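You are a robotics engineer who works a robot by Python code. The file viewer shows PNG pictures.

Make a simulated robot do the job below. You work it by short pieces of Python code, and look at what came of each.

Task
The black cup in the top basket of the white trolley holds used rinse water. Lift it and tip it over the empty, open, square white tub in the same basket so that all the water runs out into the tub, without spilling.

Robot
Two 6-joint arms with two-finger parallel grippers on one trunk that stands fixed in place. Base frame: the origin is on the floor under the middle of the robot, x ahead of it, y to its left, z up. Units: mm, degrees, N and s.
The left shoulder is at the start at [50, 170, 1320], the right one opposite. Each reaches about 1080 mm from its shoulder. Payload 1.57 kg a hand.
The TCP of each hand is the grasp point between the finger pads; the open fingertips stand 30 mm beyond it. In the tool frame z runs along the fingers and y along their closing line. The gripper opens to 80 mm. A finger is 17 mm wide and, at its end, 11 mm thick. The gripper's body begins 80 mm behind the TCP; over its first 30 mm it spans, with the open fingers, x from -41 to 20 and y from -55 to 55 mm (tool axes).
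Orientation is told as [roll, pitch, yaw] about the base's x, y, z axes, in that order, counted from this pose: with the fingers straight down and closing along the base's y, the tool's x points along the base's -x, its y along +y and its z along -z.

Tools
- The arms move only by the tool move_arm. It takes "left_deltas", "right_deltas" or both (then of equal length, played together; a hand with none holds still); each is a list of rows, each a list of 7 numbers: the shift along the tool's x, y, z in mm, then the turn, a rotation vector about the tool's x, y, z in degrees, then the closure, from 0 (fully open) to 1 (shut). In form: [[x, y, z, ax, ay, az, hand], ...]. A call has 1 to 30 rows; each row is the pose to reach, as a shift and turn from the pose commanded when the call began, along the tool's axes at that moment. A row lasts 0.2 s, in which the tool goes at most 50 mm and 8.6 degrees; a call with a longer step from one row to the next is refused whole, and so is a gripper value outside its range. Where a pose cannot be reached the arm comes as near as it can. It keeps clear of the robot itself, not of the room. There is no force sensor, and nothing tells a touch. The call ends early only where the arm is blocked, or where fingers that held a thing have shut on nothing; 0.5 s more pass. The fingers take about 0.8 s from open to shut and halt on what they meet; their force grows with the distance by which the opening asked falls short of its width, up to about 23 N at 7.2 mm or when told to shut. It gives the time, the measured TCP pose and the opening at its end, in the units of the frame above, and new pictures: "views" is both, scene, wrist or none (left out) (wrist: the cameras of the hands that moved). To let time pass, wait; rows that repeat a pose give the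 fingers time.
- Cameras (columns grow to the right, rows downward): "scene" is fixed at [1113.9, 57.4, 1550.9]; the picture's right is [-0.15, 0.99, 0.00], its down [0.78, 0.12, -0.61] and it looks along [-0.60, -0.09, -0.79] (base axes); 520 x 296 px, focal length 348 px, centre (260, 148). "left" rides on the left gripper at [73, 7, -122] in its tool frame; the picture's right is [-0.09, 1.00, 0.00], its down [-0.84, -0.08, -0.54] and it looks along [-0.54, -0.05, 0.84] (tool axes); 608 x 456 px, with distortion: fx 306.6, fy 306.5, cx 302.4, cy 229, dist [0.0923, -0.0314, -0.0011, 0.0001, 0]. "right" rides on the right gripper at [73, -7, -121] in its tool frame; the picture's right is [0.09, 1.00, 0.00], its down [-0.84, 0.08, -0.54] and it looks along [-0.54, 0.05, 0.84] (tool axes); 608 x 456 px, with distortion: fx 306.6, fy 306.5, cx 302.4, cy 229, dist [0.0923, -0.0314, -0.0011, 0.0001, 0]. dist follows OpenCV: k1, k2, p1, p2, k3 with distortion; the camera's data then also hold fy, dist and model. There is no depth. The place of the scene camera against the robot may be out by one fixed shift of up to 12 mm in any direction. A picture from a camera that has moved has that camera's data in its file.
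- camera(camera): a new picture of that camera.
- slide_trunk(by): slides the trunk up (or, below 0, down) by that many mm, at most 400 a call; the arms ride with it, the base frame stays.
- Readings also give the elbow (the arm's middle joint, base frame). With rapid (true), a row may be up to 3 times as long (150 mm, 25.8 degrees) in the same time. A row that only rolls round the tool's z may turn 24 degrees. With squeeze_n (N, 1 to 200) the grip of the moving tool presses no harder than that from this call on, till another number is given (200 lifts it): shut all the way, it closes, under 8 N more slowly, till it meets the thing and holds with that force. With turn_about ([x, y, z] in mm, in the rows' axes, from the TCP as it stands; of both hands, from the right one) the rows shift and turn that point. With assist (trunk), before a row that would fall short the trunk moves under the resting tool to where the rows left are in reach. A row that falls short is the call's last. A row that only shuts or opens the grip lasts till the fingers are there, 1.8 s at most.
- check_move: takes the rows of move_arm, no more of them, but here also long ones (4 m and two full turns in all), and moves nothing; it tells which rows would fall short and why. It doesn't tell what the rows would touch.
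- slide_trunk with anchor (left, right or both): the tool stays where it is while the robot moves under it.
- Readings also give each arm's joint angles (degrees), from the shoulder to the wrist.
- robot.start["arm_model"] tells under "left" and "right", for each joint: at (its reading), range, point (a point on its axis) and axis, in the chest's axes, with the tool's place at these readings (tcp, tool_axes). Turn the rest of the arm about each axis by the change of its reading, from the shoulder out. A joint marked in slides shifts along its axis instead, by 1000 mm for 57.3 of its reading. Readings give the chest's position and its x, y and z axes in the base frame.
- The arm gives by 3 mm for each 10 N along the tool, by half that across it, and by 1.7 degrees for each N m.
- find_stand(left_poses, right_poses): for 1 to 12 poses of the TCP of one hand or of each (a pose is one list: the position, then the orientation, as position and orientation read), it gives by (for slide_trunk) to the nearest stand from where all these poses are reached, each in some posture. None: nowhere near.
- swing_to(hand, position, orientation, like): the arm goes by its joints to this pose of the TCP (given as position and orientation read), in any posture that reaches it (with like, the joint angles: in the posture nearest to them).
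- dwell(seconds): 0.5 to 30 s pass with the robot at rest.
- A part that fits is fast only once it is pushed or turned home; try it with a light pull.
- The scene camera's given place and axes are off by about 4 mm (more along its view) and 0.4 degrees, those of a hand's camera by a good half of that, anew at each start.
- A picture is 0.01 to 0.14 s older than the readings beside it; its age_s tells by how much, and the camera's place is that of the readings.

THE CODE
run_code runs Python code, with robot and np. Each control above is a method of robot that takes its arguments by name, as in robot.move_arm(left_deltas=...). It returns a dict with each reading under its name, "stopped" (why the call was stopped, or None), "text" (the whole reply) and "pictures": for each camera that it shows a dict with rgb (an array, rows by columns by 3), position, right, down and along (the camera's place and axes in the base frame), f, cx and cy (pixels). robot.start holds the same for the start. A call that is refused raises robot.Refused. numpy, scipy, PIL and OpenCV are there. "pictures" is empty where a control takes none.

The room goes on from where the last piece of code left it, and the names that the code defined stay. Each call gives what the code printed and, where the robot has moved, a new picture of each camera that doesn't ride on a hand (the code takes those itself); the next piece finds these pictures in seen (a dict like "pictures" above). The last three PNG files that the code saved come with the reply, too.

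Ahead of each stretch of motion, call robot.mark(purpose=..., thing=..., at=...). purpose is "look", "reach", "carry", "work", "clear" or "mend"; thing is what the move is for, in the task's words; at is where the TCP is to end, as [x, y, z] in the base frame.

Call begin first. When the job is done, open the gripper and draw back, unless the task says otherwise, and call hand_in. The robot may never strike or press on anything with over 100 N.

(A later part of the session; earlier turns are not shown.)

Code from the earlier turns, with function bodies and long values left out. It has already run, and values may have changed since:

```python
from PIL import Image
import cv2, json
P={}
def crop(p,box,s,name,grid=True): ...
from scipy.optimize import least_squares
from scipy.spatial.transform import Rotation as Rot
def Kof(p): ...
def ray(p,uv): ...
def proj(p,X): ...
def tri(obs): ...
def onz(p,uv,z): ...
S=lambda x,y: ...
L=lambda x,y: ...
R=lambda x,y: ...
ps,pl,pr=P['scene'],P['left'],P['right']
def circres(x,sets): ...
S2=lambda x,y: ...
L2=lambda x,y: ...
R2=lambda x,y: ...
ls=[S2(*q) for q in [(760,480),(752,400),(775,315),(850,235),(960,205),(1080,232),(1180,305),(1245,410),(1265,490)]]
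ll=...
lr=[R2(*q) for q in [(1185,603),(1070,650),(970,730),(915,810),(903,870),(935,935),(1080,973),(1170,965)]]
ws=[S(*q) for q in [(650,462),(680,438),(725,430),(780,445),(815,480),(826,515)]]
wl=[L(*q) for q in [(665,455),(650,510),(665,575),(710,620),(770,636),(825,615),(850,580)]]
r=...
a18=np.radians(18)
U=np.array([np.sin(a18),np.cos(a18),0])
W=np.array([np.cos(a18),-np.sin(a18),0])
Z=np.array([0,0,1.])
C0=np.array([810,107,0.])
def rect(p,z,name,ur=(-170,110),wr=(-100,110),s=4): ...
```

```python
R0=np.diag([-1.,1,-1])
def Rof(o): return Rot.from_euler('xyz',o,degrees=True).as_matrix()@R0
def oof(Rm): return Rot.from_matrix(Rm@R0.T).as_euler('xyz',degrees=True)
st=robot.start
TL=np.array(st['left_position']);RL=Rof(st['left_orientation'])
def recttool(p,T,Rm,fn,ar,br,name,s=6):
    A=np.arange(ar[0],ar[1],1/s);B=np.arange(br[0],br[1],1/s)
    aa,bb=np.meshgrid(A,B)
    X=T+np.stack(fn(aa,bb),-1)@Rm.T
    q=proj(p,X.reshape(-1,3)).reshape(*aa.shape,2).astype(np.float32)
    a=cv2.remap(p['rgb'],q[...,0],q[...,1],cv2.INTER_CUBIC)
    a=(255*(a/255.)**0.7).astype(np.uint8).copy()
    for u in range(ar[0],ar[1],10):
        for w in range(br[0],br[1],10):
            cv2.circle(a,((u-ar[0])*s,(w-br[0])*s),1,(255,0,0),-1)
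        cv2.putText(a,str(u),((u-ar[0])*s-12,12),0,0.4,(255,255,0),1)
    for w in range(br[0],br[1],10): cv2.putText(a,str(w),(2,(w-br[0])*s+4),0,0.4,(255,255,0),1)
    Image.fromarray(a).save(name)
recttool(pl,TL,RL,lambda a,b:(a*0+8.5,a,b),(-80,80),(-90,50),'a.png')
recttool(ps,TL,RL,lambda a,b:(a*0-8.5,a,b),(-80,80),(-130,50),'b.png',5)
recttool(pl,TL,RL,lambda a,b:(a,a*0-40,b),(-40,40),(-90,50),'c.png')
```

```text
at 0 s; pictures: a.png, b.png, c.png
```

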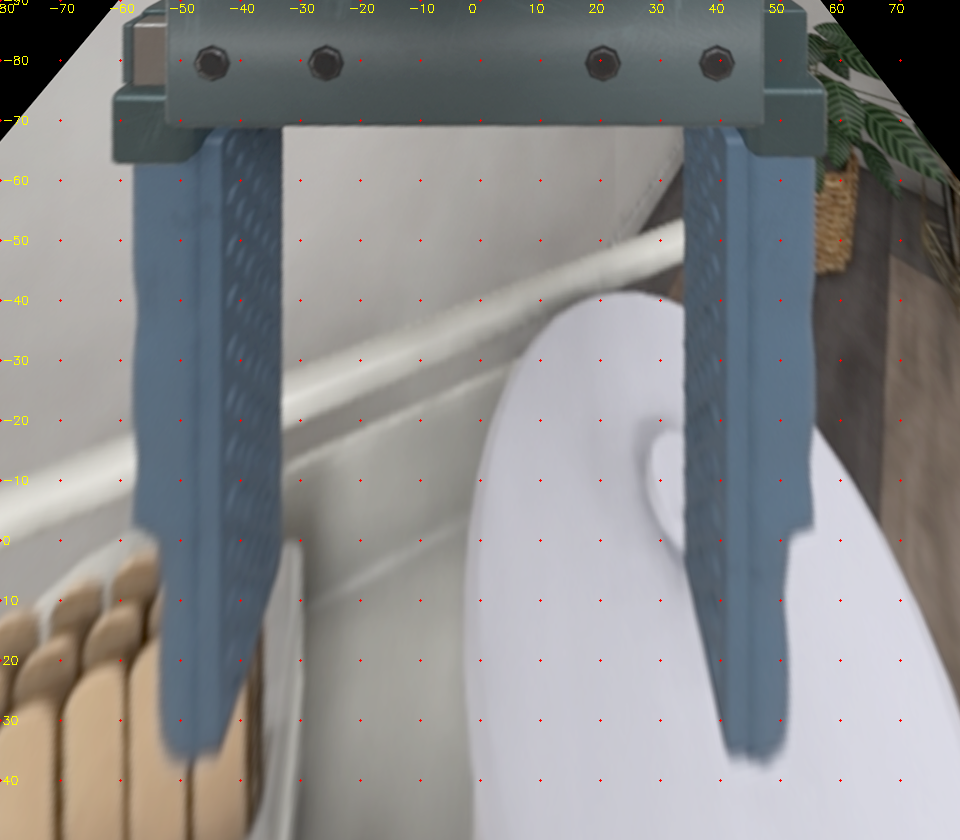

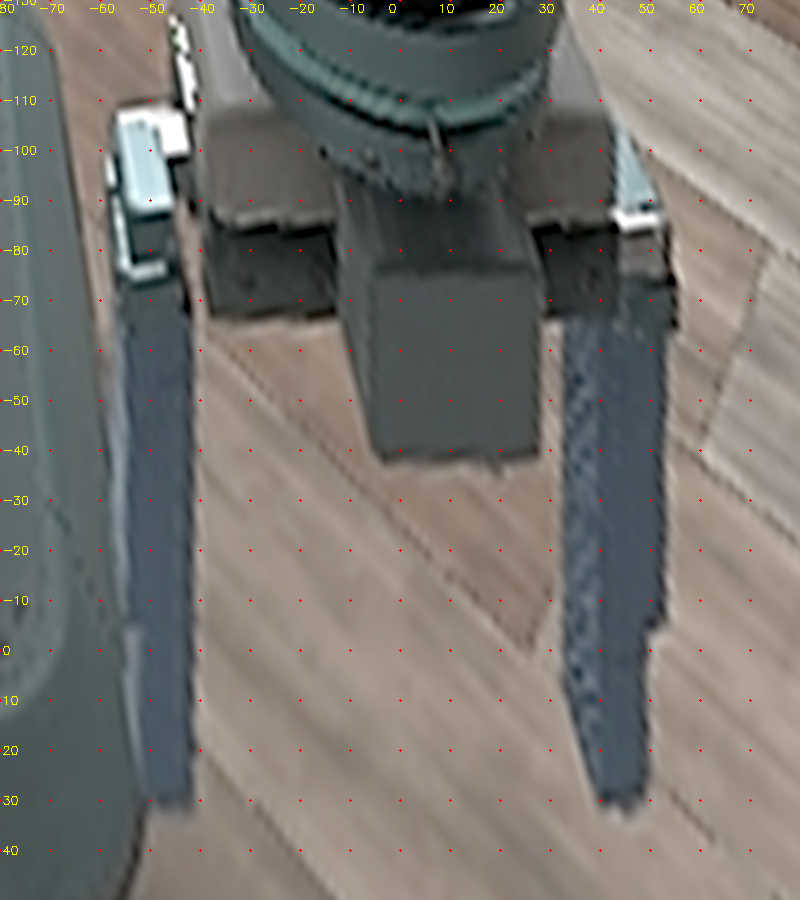

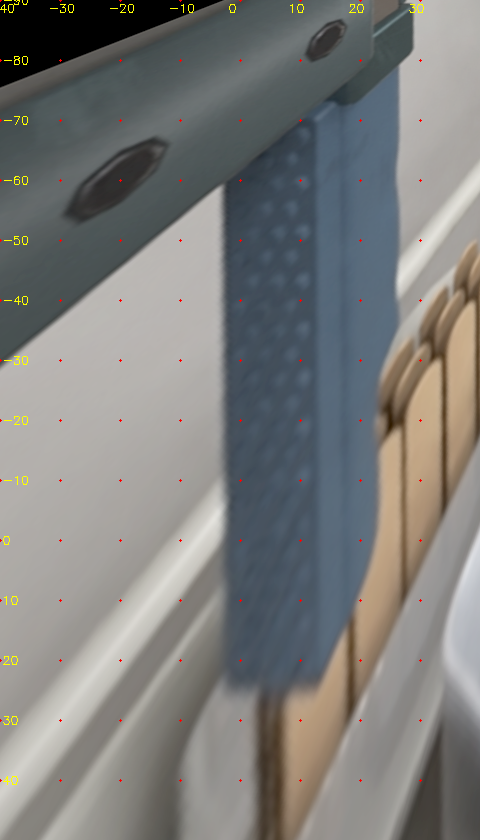

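```python
from scipy.spatial.transform import Slerp
LT=220.0
def Rtool(p,yaw,roll=0):  # p: pitch below horizontal; roll about tool z
    return Rof([0,-(90-p),yaw])@Rot.from_euler('z',roll,degrees=True).as_matrix()
def joints(T,Rm):
    w=T-LT*Rm[:,2]; d=w[:2]-np.array([51.1,169.8]); q1=np.arctan2(d[1],d[0])
    M=Rot.from_euler('z',-q1).as_matrix()@Rm
    z=M[:,2]; q6=np.arccos(z[0]); q5=np.arctan2(z[1],-z[2])
    B=Rot.from_euler('x',q5).as_matrix()@Rtool(np.degrees(q6),0)
    N=B.T@M; q7=np.arctan2(N[1,0],N[0,0])
    return np.round([np.degrees(q1),np.hypot(*d),np.degrees(q5),np.degrees(q6),np.degrees(q7),w[2]],1)
cmd={'T':TL.copy(),'R':RL.copy()}
def rows_of(poses):
    out=[]
    for T,Rm,g in poses:
        out.append([*map(float,cmd['R'].T@(T-cmd['T'])),*map(float,Rot.from_matrix(cmd['R'].T@Rm).as_rotvec(degrees=True)),float(g)])
    return out
def steps(poses):
    pp=[(cmd['T'],cmd['R'],0)]+list(poses)
    return max(np.linalg.norm(a[0]-b[0]) for a,b in zip(pp,pp[1:])),max(np.degrees(Rot.from_matrix(a[1].T@b[1]).magnitude()) for a,b in zip(pp,pp[1:]))
def go(poses,views='wrist',**k):
    r=robot.move_arm(left_deltas=rows_of(poses),views=views,**k)
    if r['stopped'] is None: cmd['T'],cmd['R']=poses[-1][0].copy(),poses[-1][1].copy()
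    print(r['text']); print('cmd',cmd['T'].round(1),oof(cmd['R']).round(1)); return r
def trunk(by):
    r=robot.slide_trunk(by=by); cmd['T']=cmd['T']+Z*by; print(r['text']); print('cmd',cmd['T'].round(1)); return r
ease=lambda n:0.5-0.5*np.cos(np.pi*np.arange(1,n+1)/n)
YAW=-24; H=np.array([np.cos(np.radians(YAW)),np.sin(np.radians(YAW)),0]); N=np.cross(Z,H)
CUP=np.array([810,107.,0])
w0=cmd['T']-LT*cmd['R'][:,2]
R1=Rtool(15,YAW)
tip=CUP-60*H+4*N
w1=tip-250*R1[:,2]; w1[2]=w0[2]
sl=Slerp([0,1],Rot.from_matrix([cmd['R'],R1]))
A=[]
for t in ease(16):
    Rm=sl(min(t,1)).as_matrix(); A.append((w0+(w1-w0)*t+LT*Rm[:,2],Rm,0.05))
for a in A[::3]: print(a[0].round(),joints(a[0],a[1]))
print(steps(A)); print(robot.check_move(left_deltas=rows_of(A))['text'])
```

```text
[ 794.  169. 1098.] [ 0.0000e+00  7.4000e+02 -2.0000e-01  8.9300e+01  2.0000e-01  1.3184e+03]
[ 797.  169. 1102.] [ 7.0000e-01  7.0490e+02 -2.7000e+00  7.9300e+01  4.0000e+00  1.3184e+03]
[ 797.  164. 1129.] [   2.3  639.4  -10.5   61.4   13.4 1318.4]
[ 779.  155. 1183.] [   4.4  566.2  -27.6   43.9   31.5 1318.4]
[ 747.  149. 1239.] [   6.5  510.1  -51.5   35.6   55.8 1318.4]
[ 730.  147. 1261.] [   7.5  489.2  -62.8   34.5   67.1 1318.4]
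(np.float64(22.947323667910165), np.float64(7.628558688577767))
every row is in reach
at 0 s; pictures: scene
```

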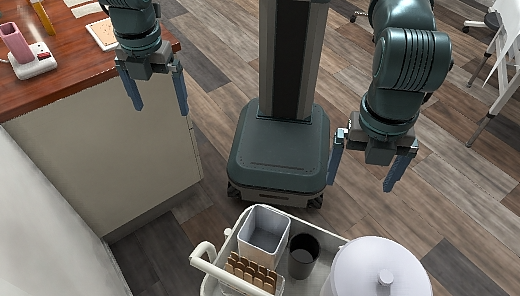

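```python
np.set_printoptions(suppress=True,linewidth=150)
robot.mark(purpose='reach',thing='black cup',at=[800,112,782])
r=go(A,views='none')
if r['stopped'] is None:
    r=trunk(-300)
def snap(cs=('scene','left','right'),n=3):
    Q={}
    for c in cs:
        fr=[robot.camera(camera=c)['pictures'][c] for i in range(n)]
        Q[c]=dict(fr[-1]); Q[c]['rgb']=np.mean([f['rgb'].astype(float) for f in fr],0).round().astype(np.uint8)
    return Q
P1=snap(); r1=r
crop(P1['left'],(0,0,608,456),2,'a.png',False);crop(P1['right'],(0,0,608,456),2,'b.png',False);crop(P1['scene'],(0,0,520,296),2,'c.png',False)
```

```text
time: 4.2
left_position: [729.6, 147.0, 1261.9]
left_orientation: [0.6, -75.2, -24.4]
left_grip_width: 76.0
left_joint angles: [7.5, 0.0, 1.4, 3.6, 63.2, -34.4, -67.5]
left_elbow: [435.6, 218.3, 1320.9]
right_position: [678.5, -200.0, 1097.3]
right_orientation: [0.0, 0.1, 0.1]
right_grip_width: 79.9
right_joint angles: [2.8, 0.0, 5.6, 7.5, 0.0, -90.0, -2.8]
right_elbow: [576.8, -195.1, 1320.0]
left joints allow a turn about the tool's z of: [100.0, -240.0]
trunk travel left (down, up): [-825.0, 145.0]
chest position: [2.5, -0.2, 1319.2]
chest axes: [[1.0, 0.0, -0.0012], [0.0, 1.0, 0.0], [0.0012, 0.0, 1.0]]
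cmd [ 730.3  146.8 1261.5] [ -0. -75. -24.]
time: 8.0
left_position: [729.8, 147.5, 960.8]
left_orientation: [0.0, -75.2, -23.9]
left_grip_width: 76.0
left_joint angles: [7.5, 0.0, 1.4, 3.6, 63.2, -34.5, -67.4]
left_elbow: [436.4, 223.6, 1018.0]
right_position: [678.3, -200.6, 798.2]
right_orientation: [0.0, 0.1, 0.0]
right_grip_width: 79.9
right_joint angles: [2.8, 0.0, 5.6, 7.4, 0.0, -90.0, -2.8]
right_elbow: [577.2, -194.2, 1016.8]
trunk travel left (down, up): [-525.0, 445.0]
chest position: [1.5, 1.4, 1017.6]
chest axes: [[1.0, 0.0, -0.0013], [0.0, 1.0, 0.0], [0.0013, 0.0, 1.0]]
cmd [730.3 146.8 961.5]
at 8 s; pictures: scene, a.png, b.png, c.png
```

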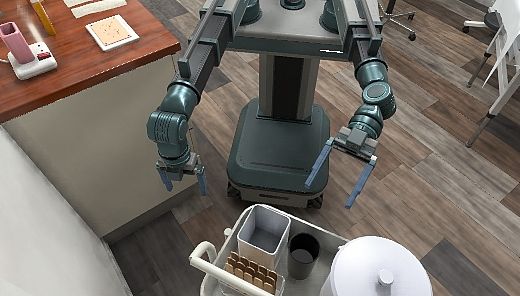

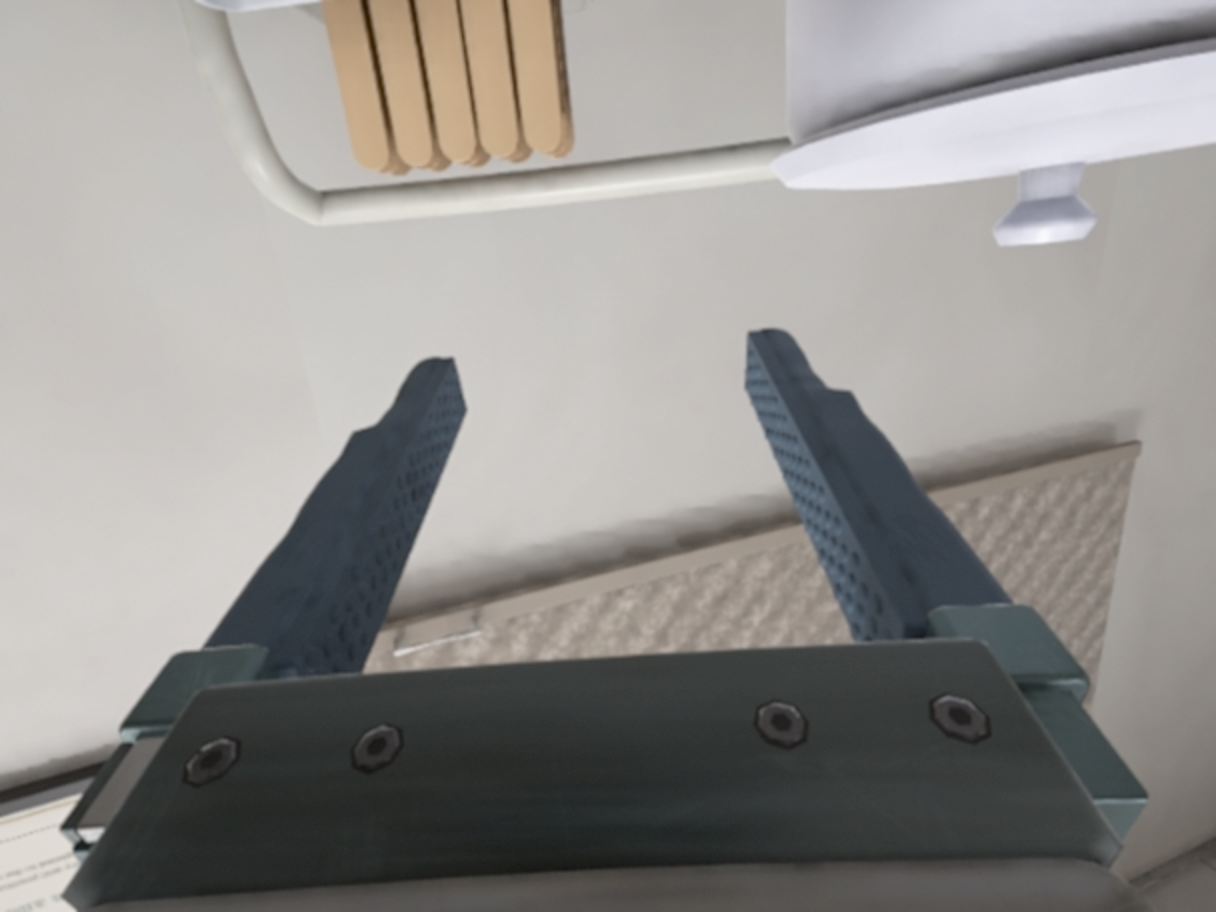

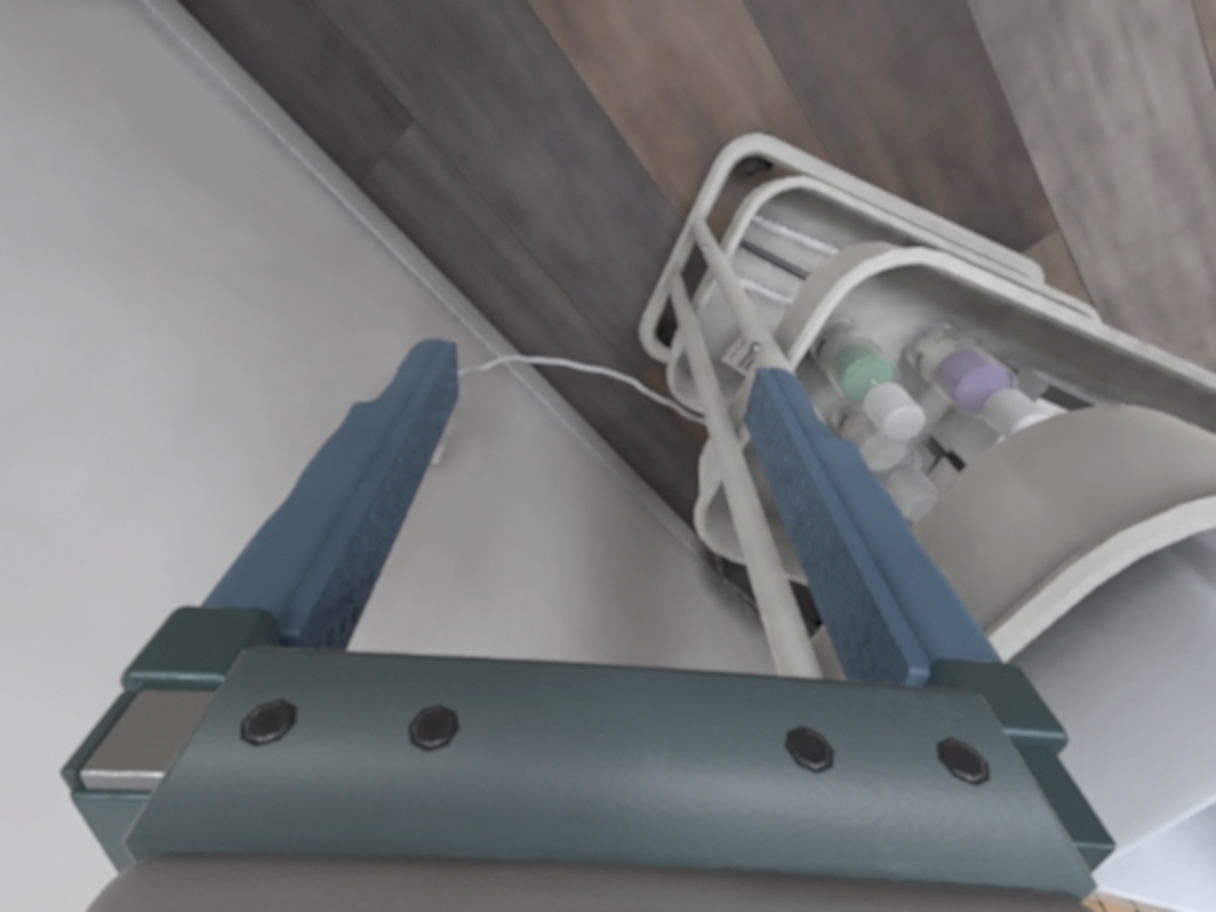

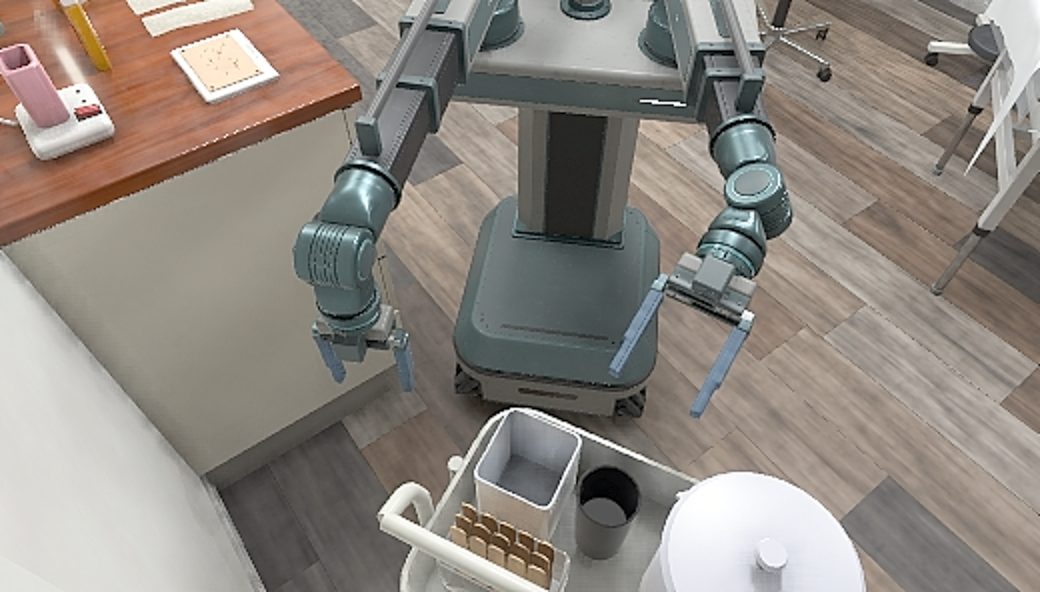

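```python
r=trunk(-142)
P2=snap(); r2=r
crop(P2['left'],(0,0,608,456),2,'a.png',False);crop(P2['scene'],(200,130,420,296),5,'c.png')
```

```text
time: 10.2
left_position: [730.1, 146.3, 820.2]
left_orientation: [0.0, -75.2, -23.9]
left_grip_width: 76.0
left_joint angles: [7.4, 0.0, 1.4, 3.6, 63.3, -34.4, -67.4]
left_elbow: [434.8, 222.0, 877.3]
right_position: [678.6, -200.5, 656.4]
right_orientation: [0.0, 0.1, 0.1]
right_grip_width: 79.9
right_joint angles: [2.8, 0.0, 5.6, 7.4, 0.0, -90.0, -2.8]
right_elbow: [576.7, -197.6, 878.6]
trunk travel left (down, up): [-383.0, 587.0]
chest position: [0.7, -0.1, 876.5]
chest axes: [[1.0, 0.0, -0.0013], [0.0, 1.0, 0.0], [0.0013, 0.0, 1.0]]
cmd [730.3 146.8 819.5]
at 10 s; pictures: scene, a.png, c.png
```

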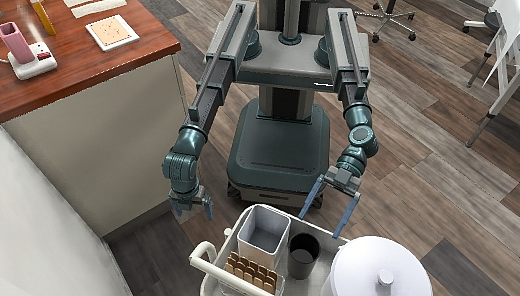

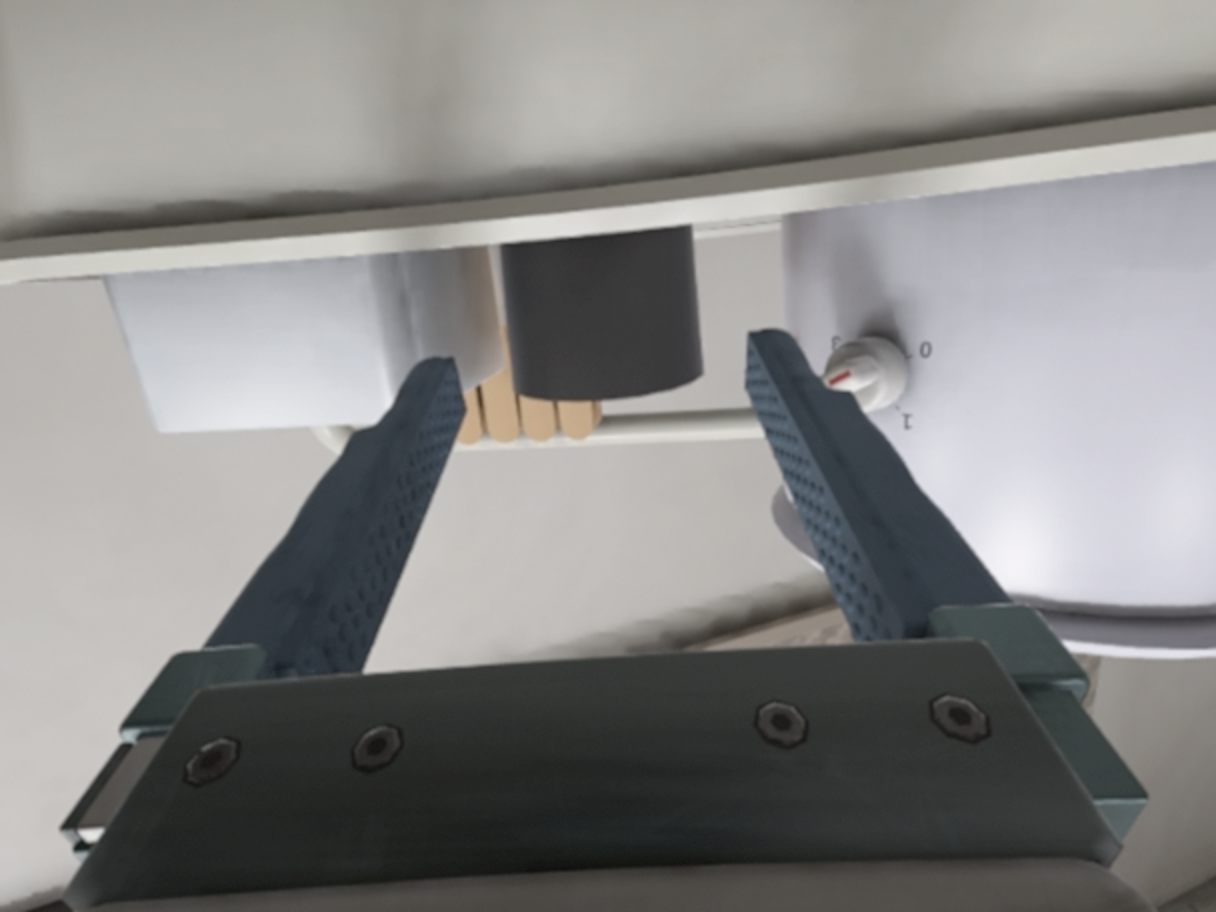

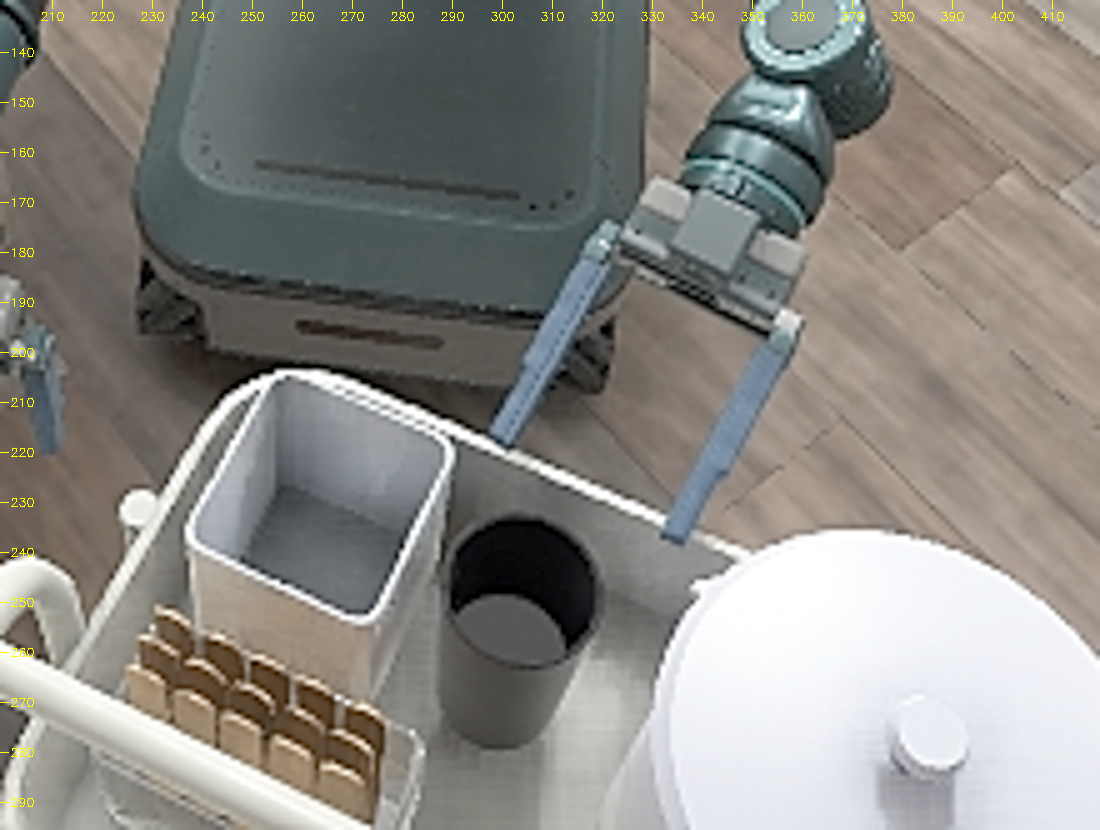

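```python
F=np.c_[H,N,Z]
print(F.T@(P2['left']['position']-CUP))
recttool(P2['left'],CUP,F,lambda a,b:(a*0,a,-b),(-100,110),(-860,-740),'a.png',6)
recttool(P2['scene'],CUP,F,lambda a,b:(b,a,a*0+820),(-100,110),(-130,60),'b.png',5)
T2=np.array(r2['left_position']);RR2=Rof(r2['left_orientation'])
recttool(P2['left'],T2,RR2,lambda a,b:(a*0+8.5,a,b),(-80,80),(-90,50),'c.png')
```

```text
[-226.75351161    9.71055989  781.9       ]
at 10 s; pictures: a.png, b.png, c.png
```

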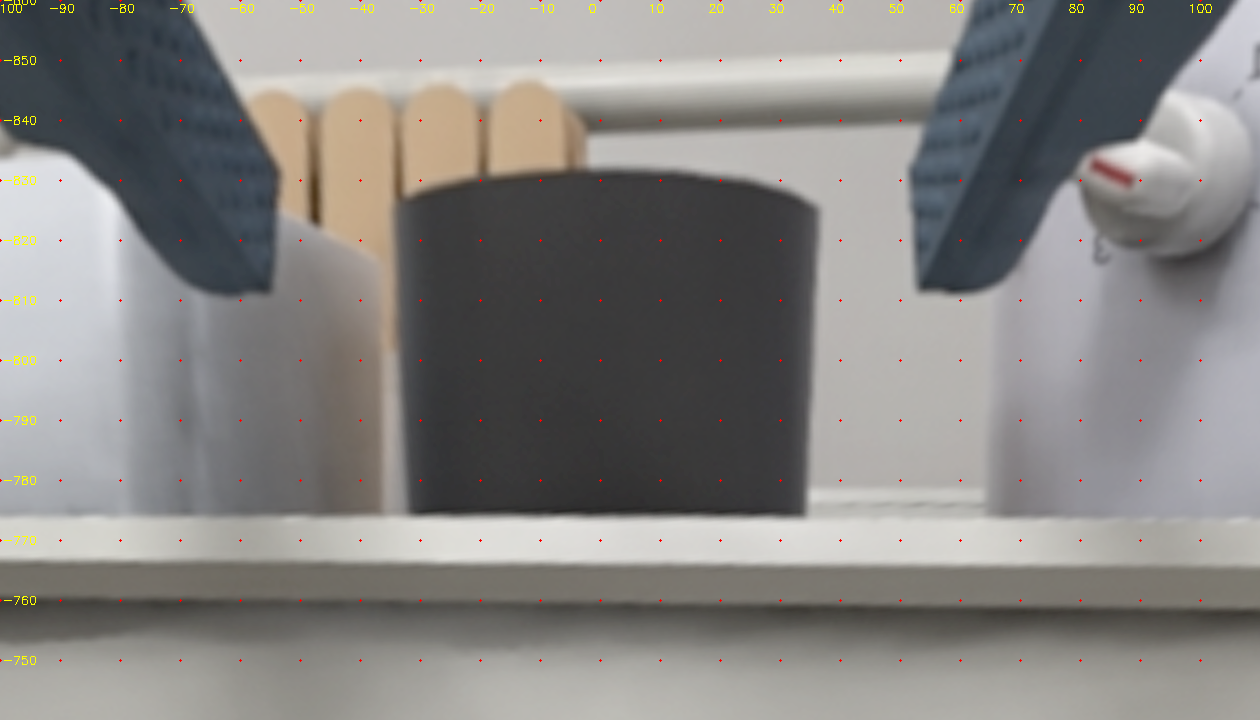

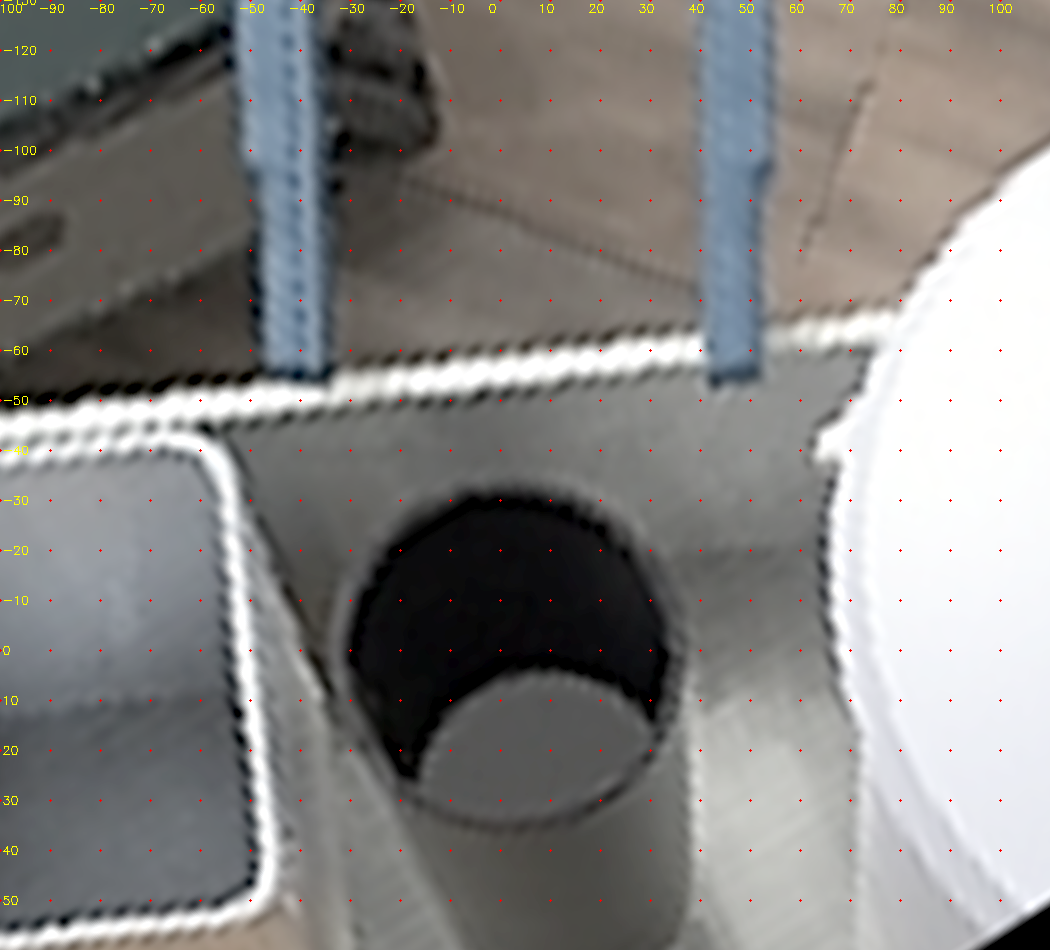

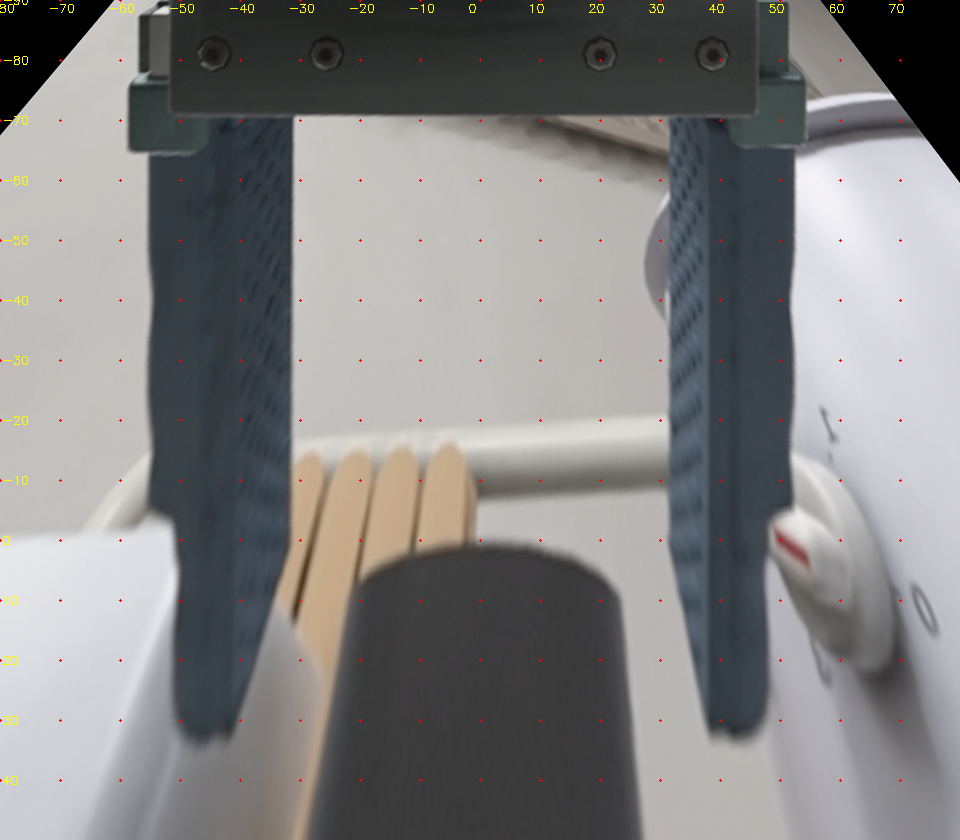

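```python
zw=(cmd['T']-LT*cmd['R'][:,2])[2]; print(zw)
def pose_tip(h,n,p,yaw=YAW):
    Rm=Rtool(p,yaw); w=CUP+h*H+n*N-250*Rm[:,2]; w[2]=zw
    return w+LT*Rm[:,2],Rm
HT=-1+18*np.cos(np.radians(25))
B=[]
for t in ease(11):
    B.append((*pose_tip(-60+(HT+60)*t,4+1.9*min(1,2*t),15+10*np.sin(t*np.pi/2)),0.05))
print(steps(B),B[-1][0]); c=robot.check_move(left_deltas=rows_of(B)); print(c['text'])
if 'every row' in c['text']:
    r=go(B,views='none')
    P3=snap(('scene','left')); r3=r
    print(F.T@(P3['left']['position']-CUP))
    crop(P3['left'],(0,0,608,456),2,'a.png',False)
    recttool(P3['scene'],CUP,F,lambda a,b:(b,a,a*0+820),(-100,110),(-130,60),'b.png',5)
```

```text
876.4000000000001
(np.float64(12.458001832908968), np.float64(1.8065260291985281)) [801.55076039 117.22019789 783.42398242]
every row is in reach
time: 12.9
left_position: [800.4, 117.4, 783.1]
left_orientation: [0.1, -65.1, -24.2]
left_grip_width: 76.0
left_joint angles: [2.9, 0.0, 3.7, 5.9, 44.4, -36.0, -50.5]
left_elbow: [517.0, 195.4, 877.7]
right_position: [678.2, -200.2, 657.4]
right_orientation: [0.0, 0.1, 0.1]
right_grip_width: 79.9
right_joint angles: [2.8, 0.0, 5.6, 7.5, 0.0, -90.0, -2.8]
right_elbow: [579.0, -195.6, 880.1]
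left joints allow a turn about the tool's z of: [120.0, -220.0]
trunk travel left (down, up): [-383.0, 587.0]
chest position: [2.8, 0.4, 876.7]
chest axes: [[1.0, 0.0, -0.0014], [0.0, 1.0, 0.0], [0.0014, 0.0, 1.0]]
cmd [801.6 117.2 783.4] [  0. -65. -24.]
[-155.67098314   12.56960647  771.        ]
at 13 s; pictures: scene, a.png, b.png
```

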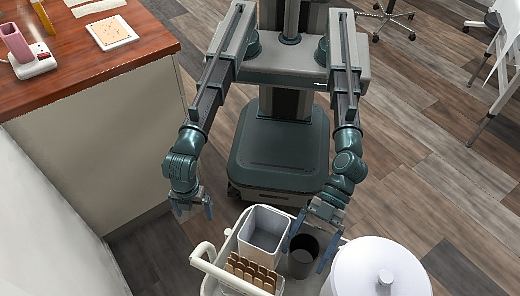

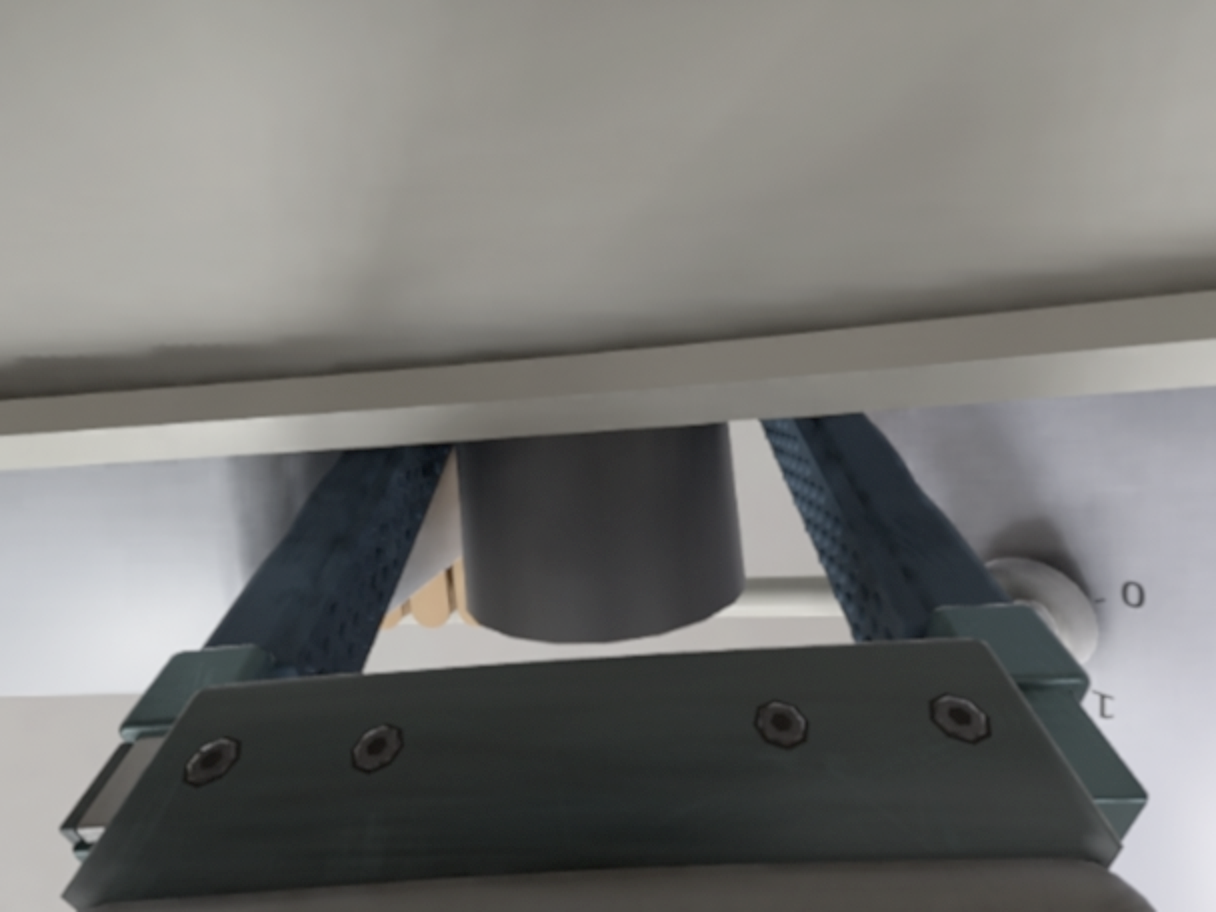

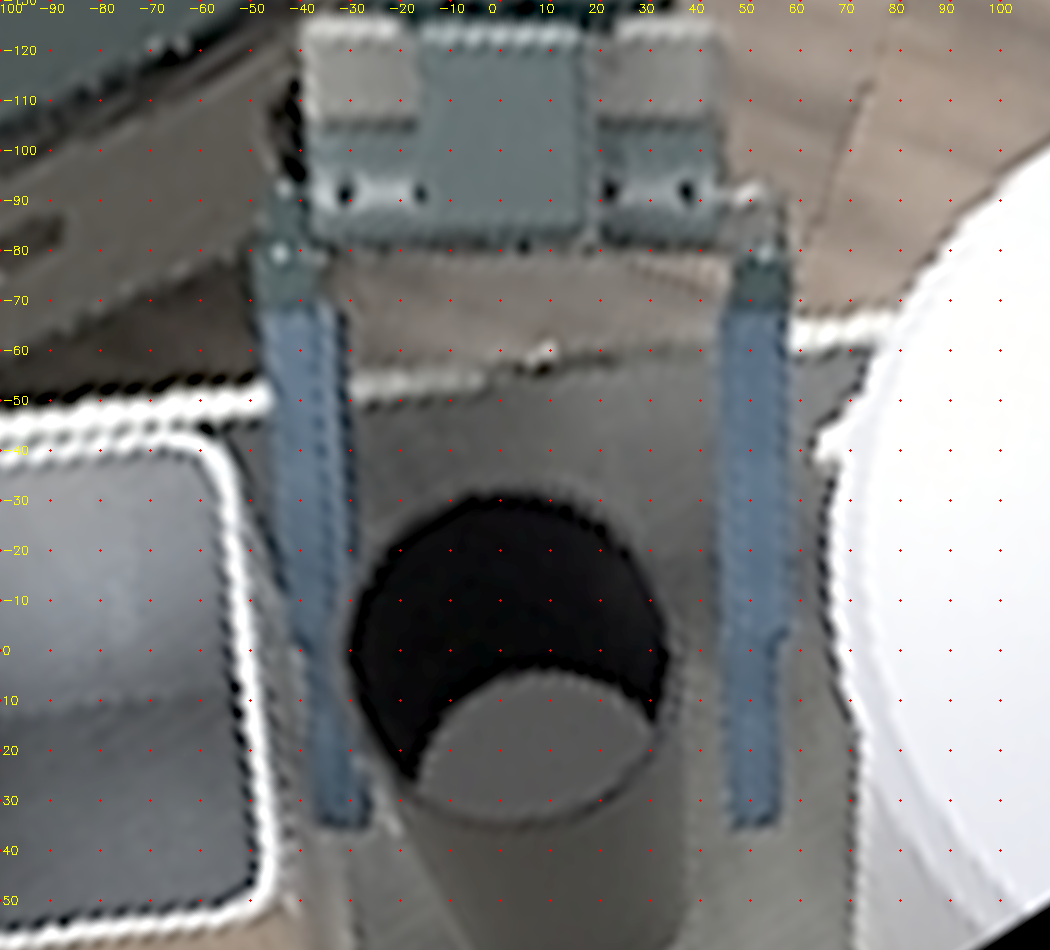

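```python
G=[(*pose_tip(HT+0.5,4.4,25),0.05),(*pose_tip(HT+1,3.4,25),0.12),(*pose_tip(HT+1,3.4,25),0.2),(*pose_tip(HT+1,3.4,25),1.0)]
r=go(G,views='none',squeeze_n=20)
P4=snap(('scene','left')); r4=r
Tg,Rg=cmd['T'].copy(),cmd['R'].copy()
recttool(P3['left'],CUP,F,lambda a,b:(a*0,a,-b),(-100,110),(-860,-760),'a.png',6)
recttool(P4['left'],CUP,F,lambda a,b:(a*0,a,-b),(-100,110),(-860,-760),'b.png',6)
recttool(P4['scene'],CUP,F,lambda a,b:(b,a,a*0+820),(-100,110),(-130,60),'c.png',5)
```

```text
time: 14.3
left_position: [800.7, 114.8, 783.1]
left_orientation: [0.4, -65.0, -24.4]
left_grip_width: 67.5
left_joint angles: [2.6, 0.0, 3.7, 5.9, 43.9, -35.8, -50.0]
left_elbow: [514.7, 188.7, 875.6]
right_position: [678.2, -200.2, 657.3]
right_orientation: [0.0, 0.1, 0.1]
right_grip_width: 79.9
right_joint angles: [2.8, 0.0, 5.6, 7.5, 0.0, -90.0, -2.8]
right_elbow: [579.0, -195.6, 880.1]
left joints allow a turn about the tool's z of: [120.0, -220.0]
trunk travel left (down, up): [-383.0, 587.0]
chest position: [2.9, 0.4, 876.7]
chest axes: [[1.0, 0.0, -0.0015], [0.0, 1.0, 0.0], [0.0015, 0.0, 1.0]]
cmd [801.4 114.5 783.4] [  0. -65. -24.]
at 14 s; pictures: scene, a.png, b.png, c.png
```

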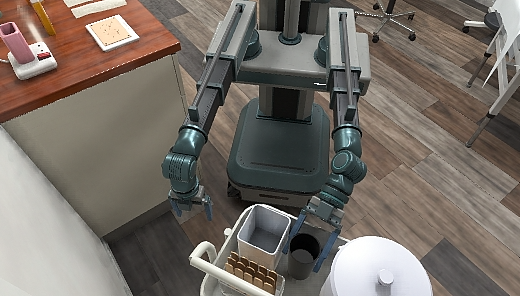

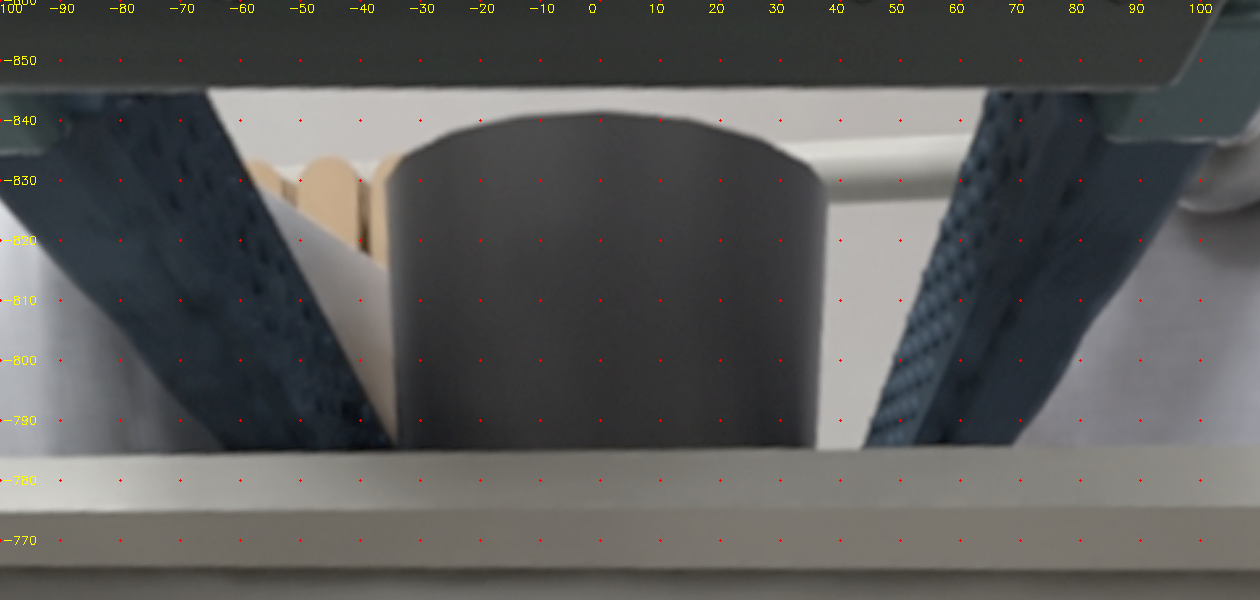

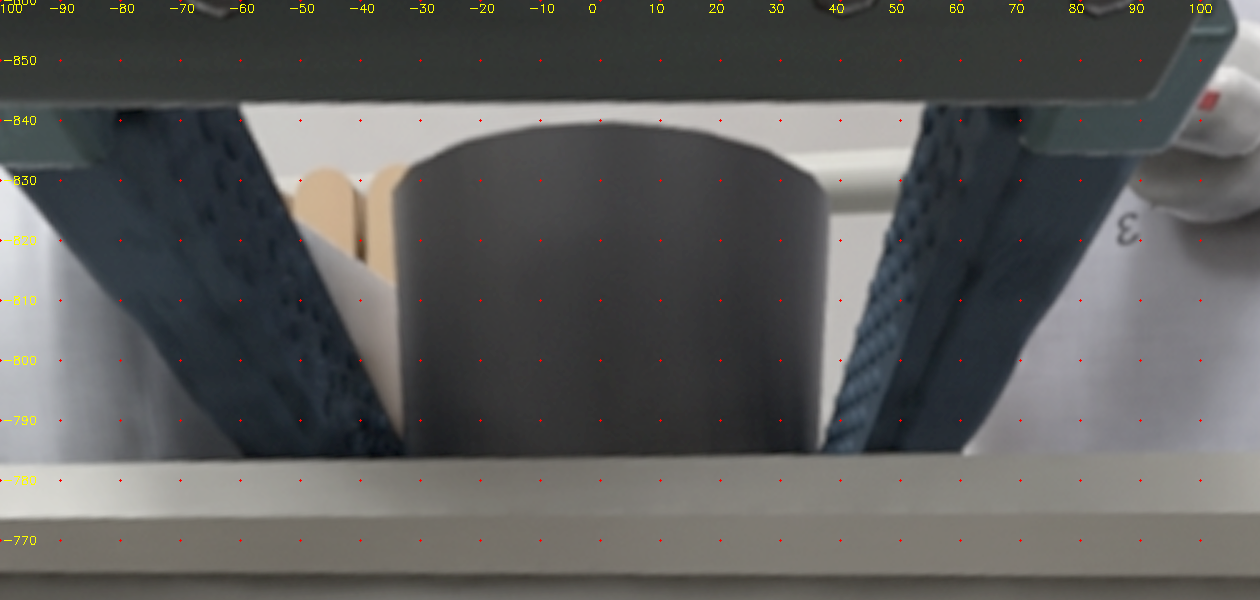

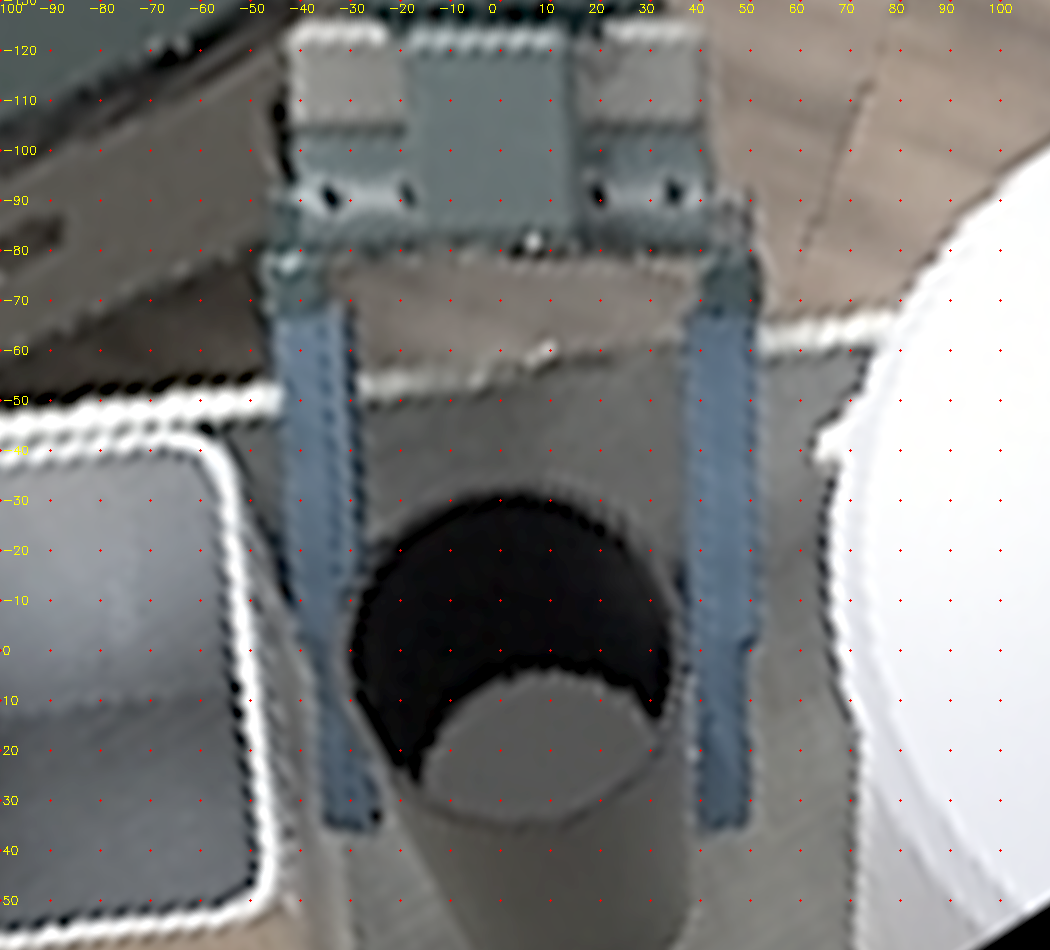

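```python
Kt=np.array([0,0,12.]); at=Rg.T@Z; Kg=Tg+Rg@Kt; print(Kg)
ft=np.cross([0,1,0],at); hr=824-Kg[2]; hb=694-Kg[2]
ang=np.linspace(0,2*np.pi,48,endpoint=False)
cup_t=np.vstack([Kt+h*at+(35.3-(hr-h)*0.04)*(np.outer(np.cos(ang),[0,1,0])+np.outer(np.sin(ang),ft)) for h in np.linspace(hb,hr,27)])
def box(x,y,z,s=5): return np.stack(np.meshgrid(*[np.linspace(a,b,max(2,int((b-a)/s)+1)) for a,b in (x,y,z)]),-1).reshape(-1,3)
gr_t=np.vstack([box((-8.5,8.5),(34,44.5),(-4,31)),box((-8.5,8.5),(-44.5,-34),(-4,31)),box((-8.5,8.5),(34,49),(-80,-4)),box((-8.5,8.5),(-49,-34),(-80,-4)),box((-41,20),(-55,55),(-110,-75),8),box((-42,42),(-55,55),(-200,-110),10),box((40,98),(-25,35),(-150,-100),10)])
FU=np.c_[U,W,Z]; TUB=np.array([-94.6,-1.5])
def sdb(q,lo,hi):
    c=(np.array(lo)+hi)/2;h=(np.array(hi)-lo)/2;d=np.abs(q-c)-h
    return np.linalg.norm(np.maximum(d,0),axis=1)+np.minimum(d.max(1),0)
def clear(T,Rm):
    X=T+np.vstack([cup_t,gr_t])@Rm.T; q=(X-C0)@FU
    d=np.c_[np.hypot(X[:,0]-888.6,X[:,1]-246)-94,X[:,2]-905]
    return np.round([sdb(q,(TUB[0]-48,TUB[1]-50,690),(TUB[0]+48,TUB[1]+50,824)).min(),(np.linalg.norm(np.maximum(d,0),axis=1)+np.minimum(d.max(1),0)).min(),(np.linalg.norm(q-[83,-32,819],axis=1)-16).min(),sdb(q,(-130,72,690),(-5,130,876)).min()])
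def lip(T,Rm):
    a=Rm@at; dn=-Z+a*a[2]; dn/=max(np.linalg.norm(dn),1e-9)
    return T+Rm@Kt+hr*a+33*dn
def Rtilt(th,p,yaw):
    c=(np.cos(np.radians(th))-np.sin(np.radians(25))*np.sin(np.radians(p)))/(np.cos(np.radians(25))*np.cos(np.radians(p)))
    return Rtool(p,yaw,np.degrees(np.arccos(np.clip(c,-1,1))))
from scipy.interpolate import PchipInterpolator as PC
LIFT=118
yawf=PC([0,25,55,120],[-24,-16,-6,-6])
lipu=PC([55,70,90,120],[-78,-81,-85,-92]); lipw=PC([55,70,90,120],[2,3,4,3])
def Kfrom(th):
    Rm=Rtilt(th,25,yawf(th)); off=(lip(np.zeros(3),Rm)-Rm@Kt)@FU
    return np.array([lipu(th),lipw(th)])-off[:2]
ths=[0,15,30,45]+list(range(55,121,5))
Kf=PC(ths,[((Kg-C0)@FU)[:2],[-10,-2],[-21,-3],[-24,-2]]+[Kfrom(t) for t in ths[4:]])
def pour_pose(th):
    Rm=Rtilt(th,25,yawf(th)); k=Kf(th); K=C0+k[0]*U+k[1]*W+Z*(Kg[2]+LIFT)
    return K-Rm@Kt,Rm
for th in [0,5,10,15,20,30,40,50,55,60,70,80,90,100,110,115,120]:
    T,Rm=pour_pose(th); a=(Rm@at)@FU
    print(th,Kf(th).round(),'lip',((lip(T,Rm)-C0)@FU).round(),'dir',np.degrees(np.arctan2(-a[1],-a[0])).round(),joints(T,Rm),clear(T,Rm))
# water volume and tilt at which it starts to run
g=box((-34,34),(-34,34),(0,124),1.0); g=g[np.hypot(g[:,0],g[:,1])<28+g[:,2]*0.04]
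print('vol',(g[:,2]<36).sum()/1000)
for th in (55,60,65,70,75,80,85,88):
    t=np.radians(th); print(th,(( (g[:,2]-124)*np.cos(t)-(g[:,0]-33)*np.sin(t))<0).sum()/1000)
```

```text
[811.38290459 110.10605456 778.35256328]
0 [3. 0.] lip [  3.   0. 942.] dir -89.0 [  2.6 568.8 -43.8  35.9  49.8 994.4] [19. 16. 40. 39.]
5 [-1. -1.] lip [-38.  -4. 939.] dir 6.0 [  1.7 563.8 -41.2  34.2  52.1 994.4] [21. 21. 38. 40.]
10 [-6. -1.] lip [-46.  -5. 936.] dir 5.0 [  0.7 559.3 -38.2  32.5  54.1 994.4] [22. 25. 35. 41.]
15 [-10.  -2.] lip [-54.  -6. 932.] dir 5.0 [ -0.2 555.4 -34.9  31.   55.7 994.4] [23. 25. 33. 41.]
20 [-14.  -2.] lip [-61.  -6. 928.] dir 4.0 [ -1.2 551.9 -31.2  29.6  56.9 994.4] [24. 23. 31. 41.]
30 [-21.  -3.] lip [-72.  -6. 919.] dir 3.0 [ -3.2 546.5 -22.1  27.1  57.7 994.4] [27. 19. 30. 42.]
40 [-24.  -3.] lip [-78.  -4. 910.] dir 2.0 [ -5.1 544.2  -9.8  25.4  55.2 994.4] [31. 13. 29. 42.]
50 [-23.   1.] lip [-79.  -0. 900.] dir 1.0 [ -6.4 546.9  -0.3  25.   55.9 994.4] [27.  5. 30. 39.]
55 [-22.   4.] lip [-78.   2. 896.] dir 2.0 [ -6.5 550.5   1.2  25.   60.  994.4] [28.  0. 30. 35.]
60 [-23.   6.] lip [-79.   2. 891.] dir 4.0 [ -6.7 552.1   1.5  25.   65.3 994.4] [28. -1. 31. 33.]
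70 [-27.  10.] lip [-81.   3. 881.] dir 7.0 [ -7.2 555.    2.6  25.   75.7 994.4] [26.  2. 38. 28.]
80 [-33.  13.] lip [-83.   4. 872.] dir 11.0 [ -7.9 557.5   4.   25.1  85.9 994.4] [24.  8. 51. 22.]
90 [-41.  16.] lip [-85.   4. 863.] dir 16.0 [ -8.7 559.2   5.9  25.1  96.1 994.4] [24. 16. 68. 17.]
100 [-51.  18.] lip [-87.   4. 856.] dir 22.0 [ -9.8 559.8   8.   25.3 106.6 994.4] [25. 24. 89. 14.]
110 [-62.  19.] lip [-90.   4. 850.] dir 30.0 [-10.9 559.1  10.4  25.4 117.8 994.4] [ 24.  39. 111.  16.]
115 [-68.  19.] lip [-91.   3. 847.] dir 35.0 [-11.5 558.1  11.7  25.6 124.1 994.4] [ 21.  50. 115.  17.]
120 [-75.  18.] lip [-92.   3. 845.] dir 42.0 [-12.2 556.7  13.   25.7 131.3 994.4] [ 19.  64. 121.  18.]
vol 93.184
55 216.099
60 187.568
65 150.543
70 108.503
75 68.066
80 32.961
85 7.011
88 0.0
at 14 s; pictures: none, as the robot has not moved
```

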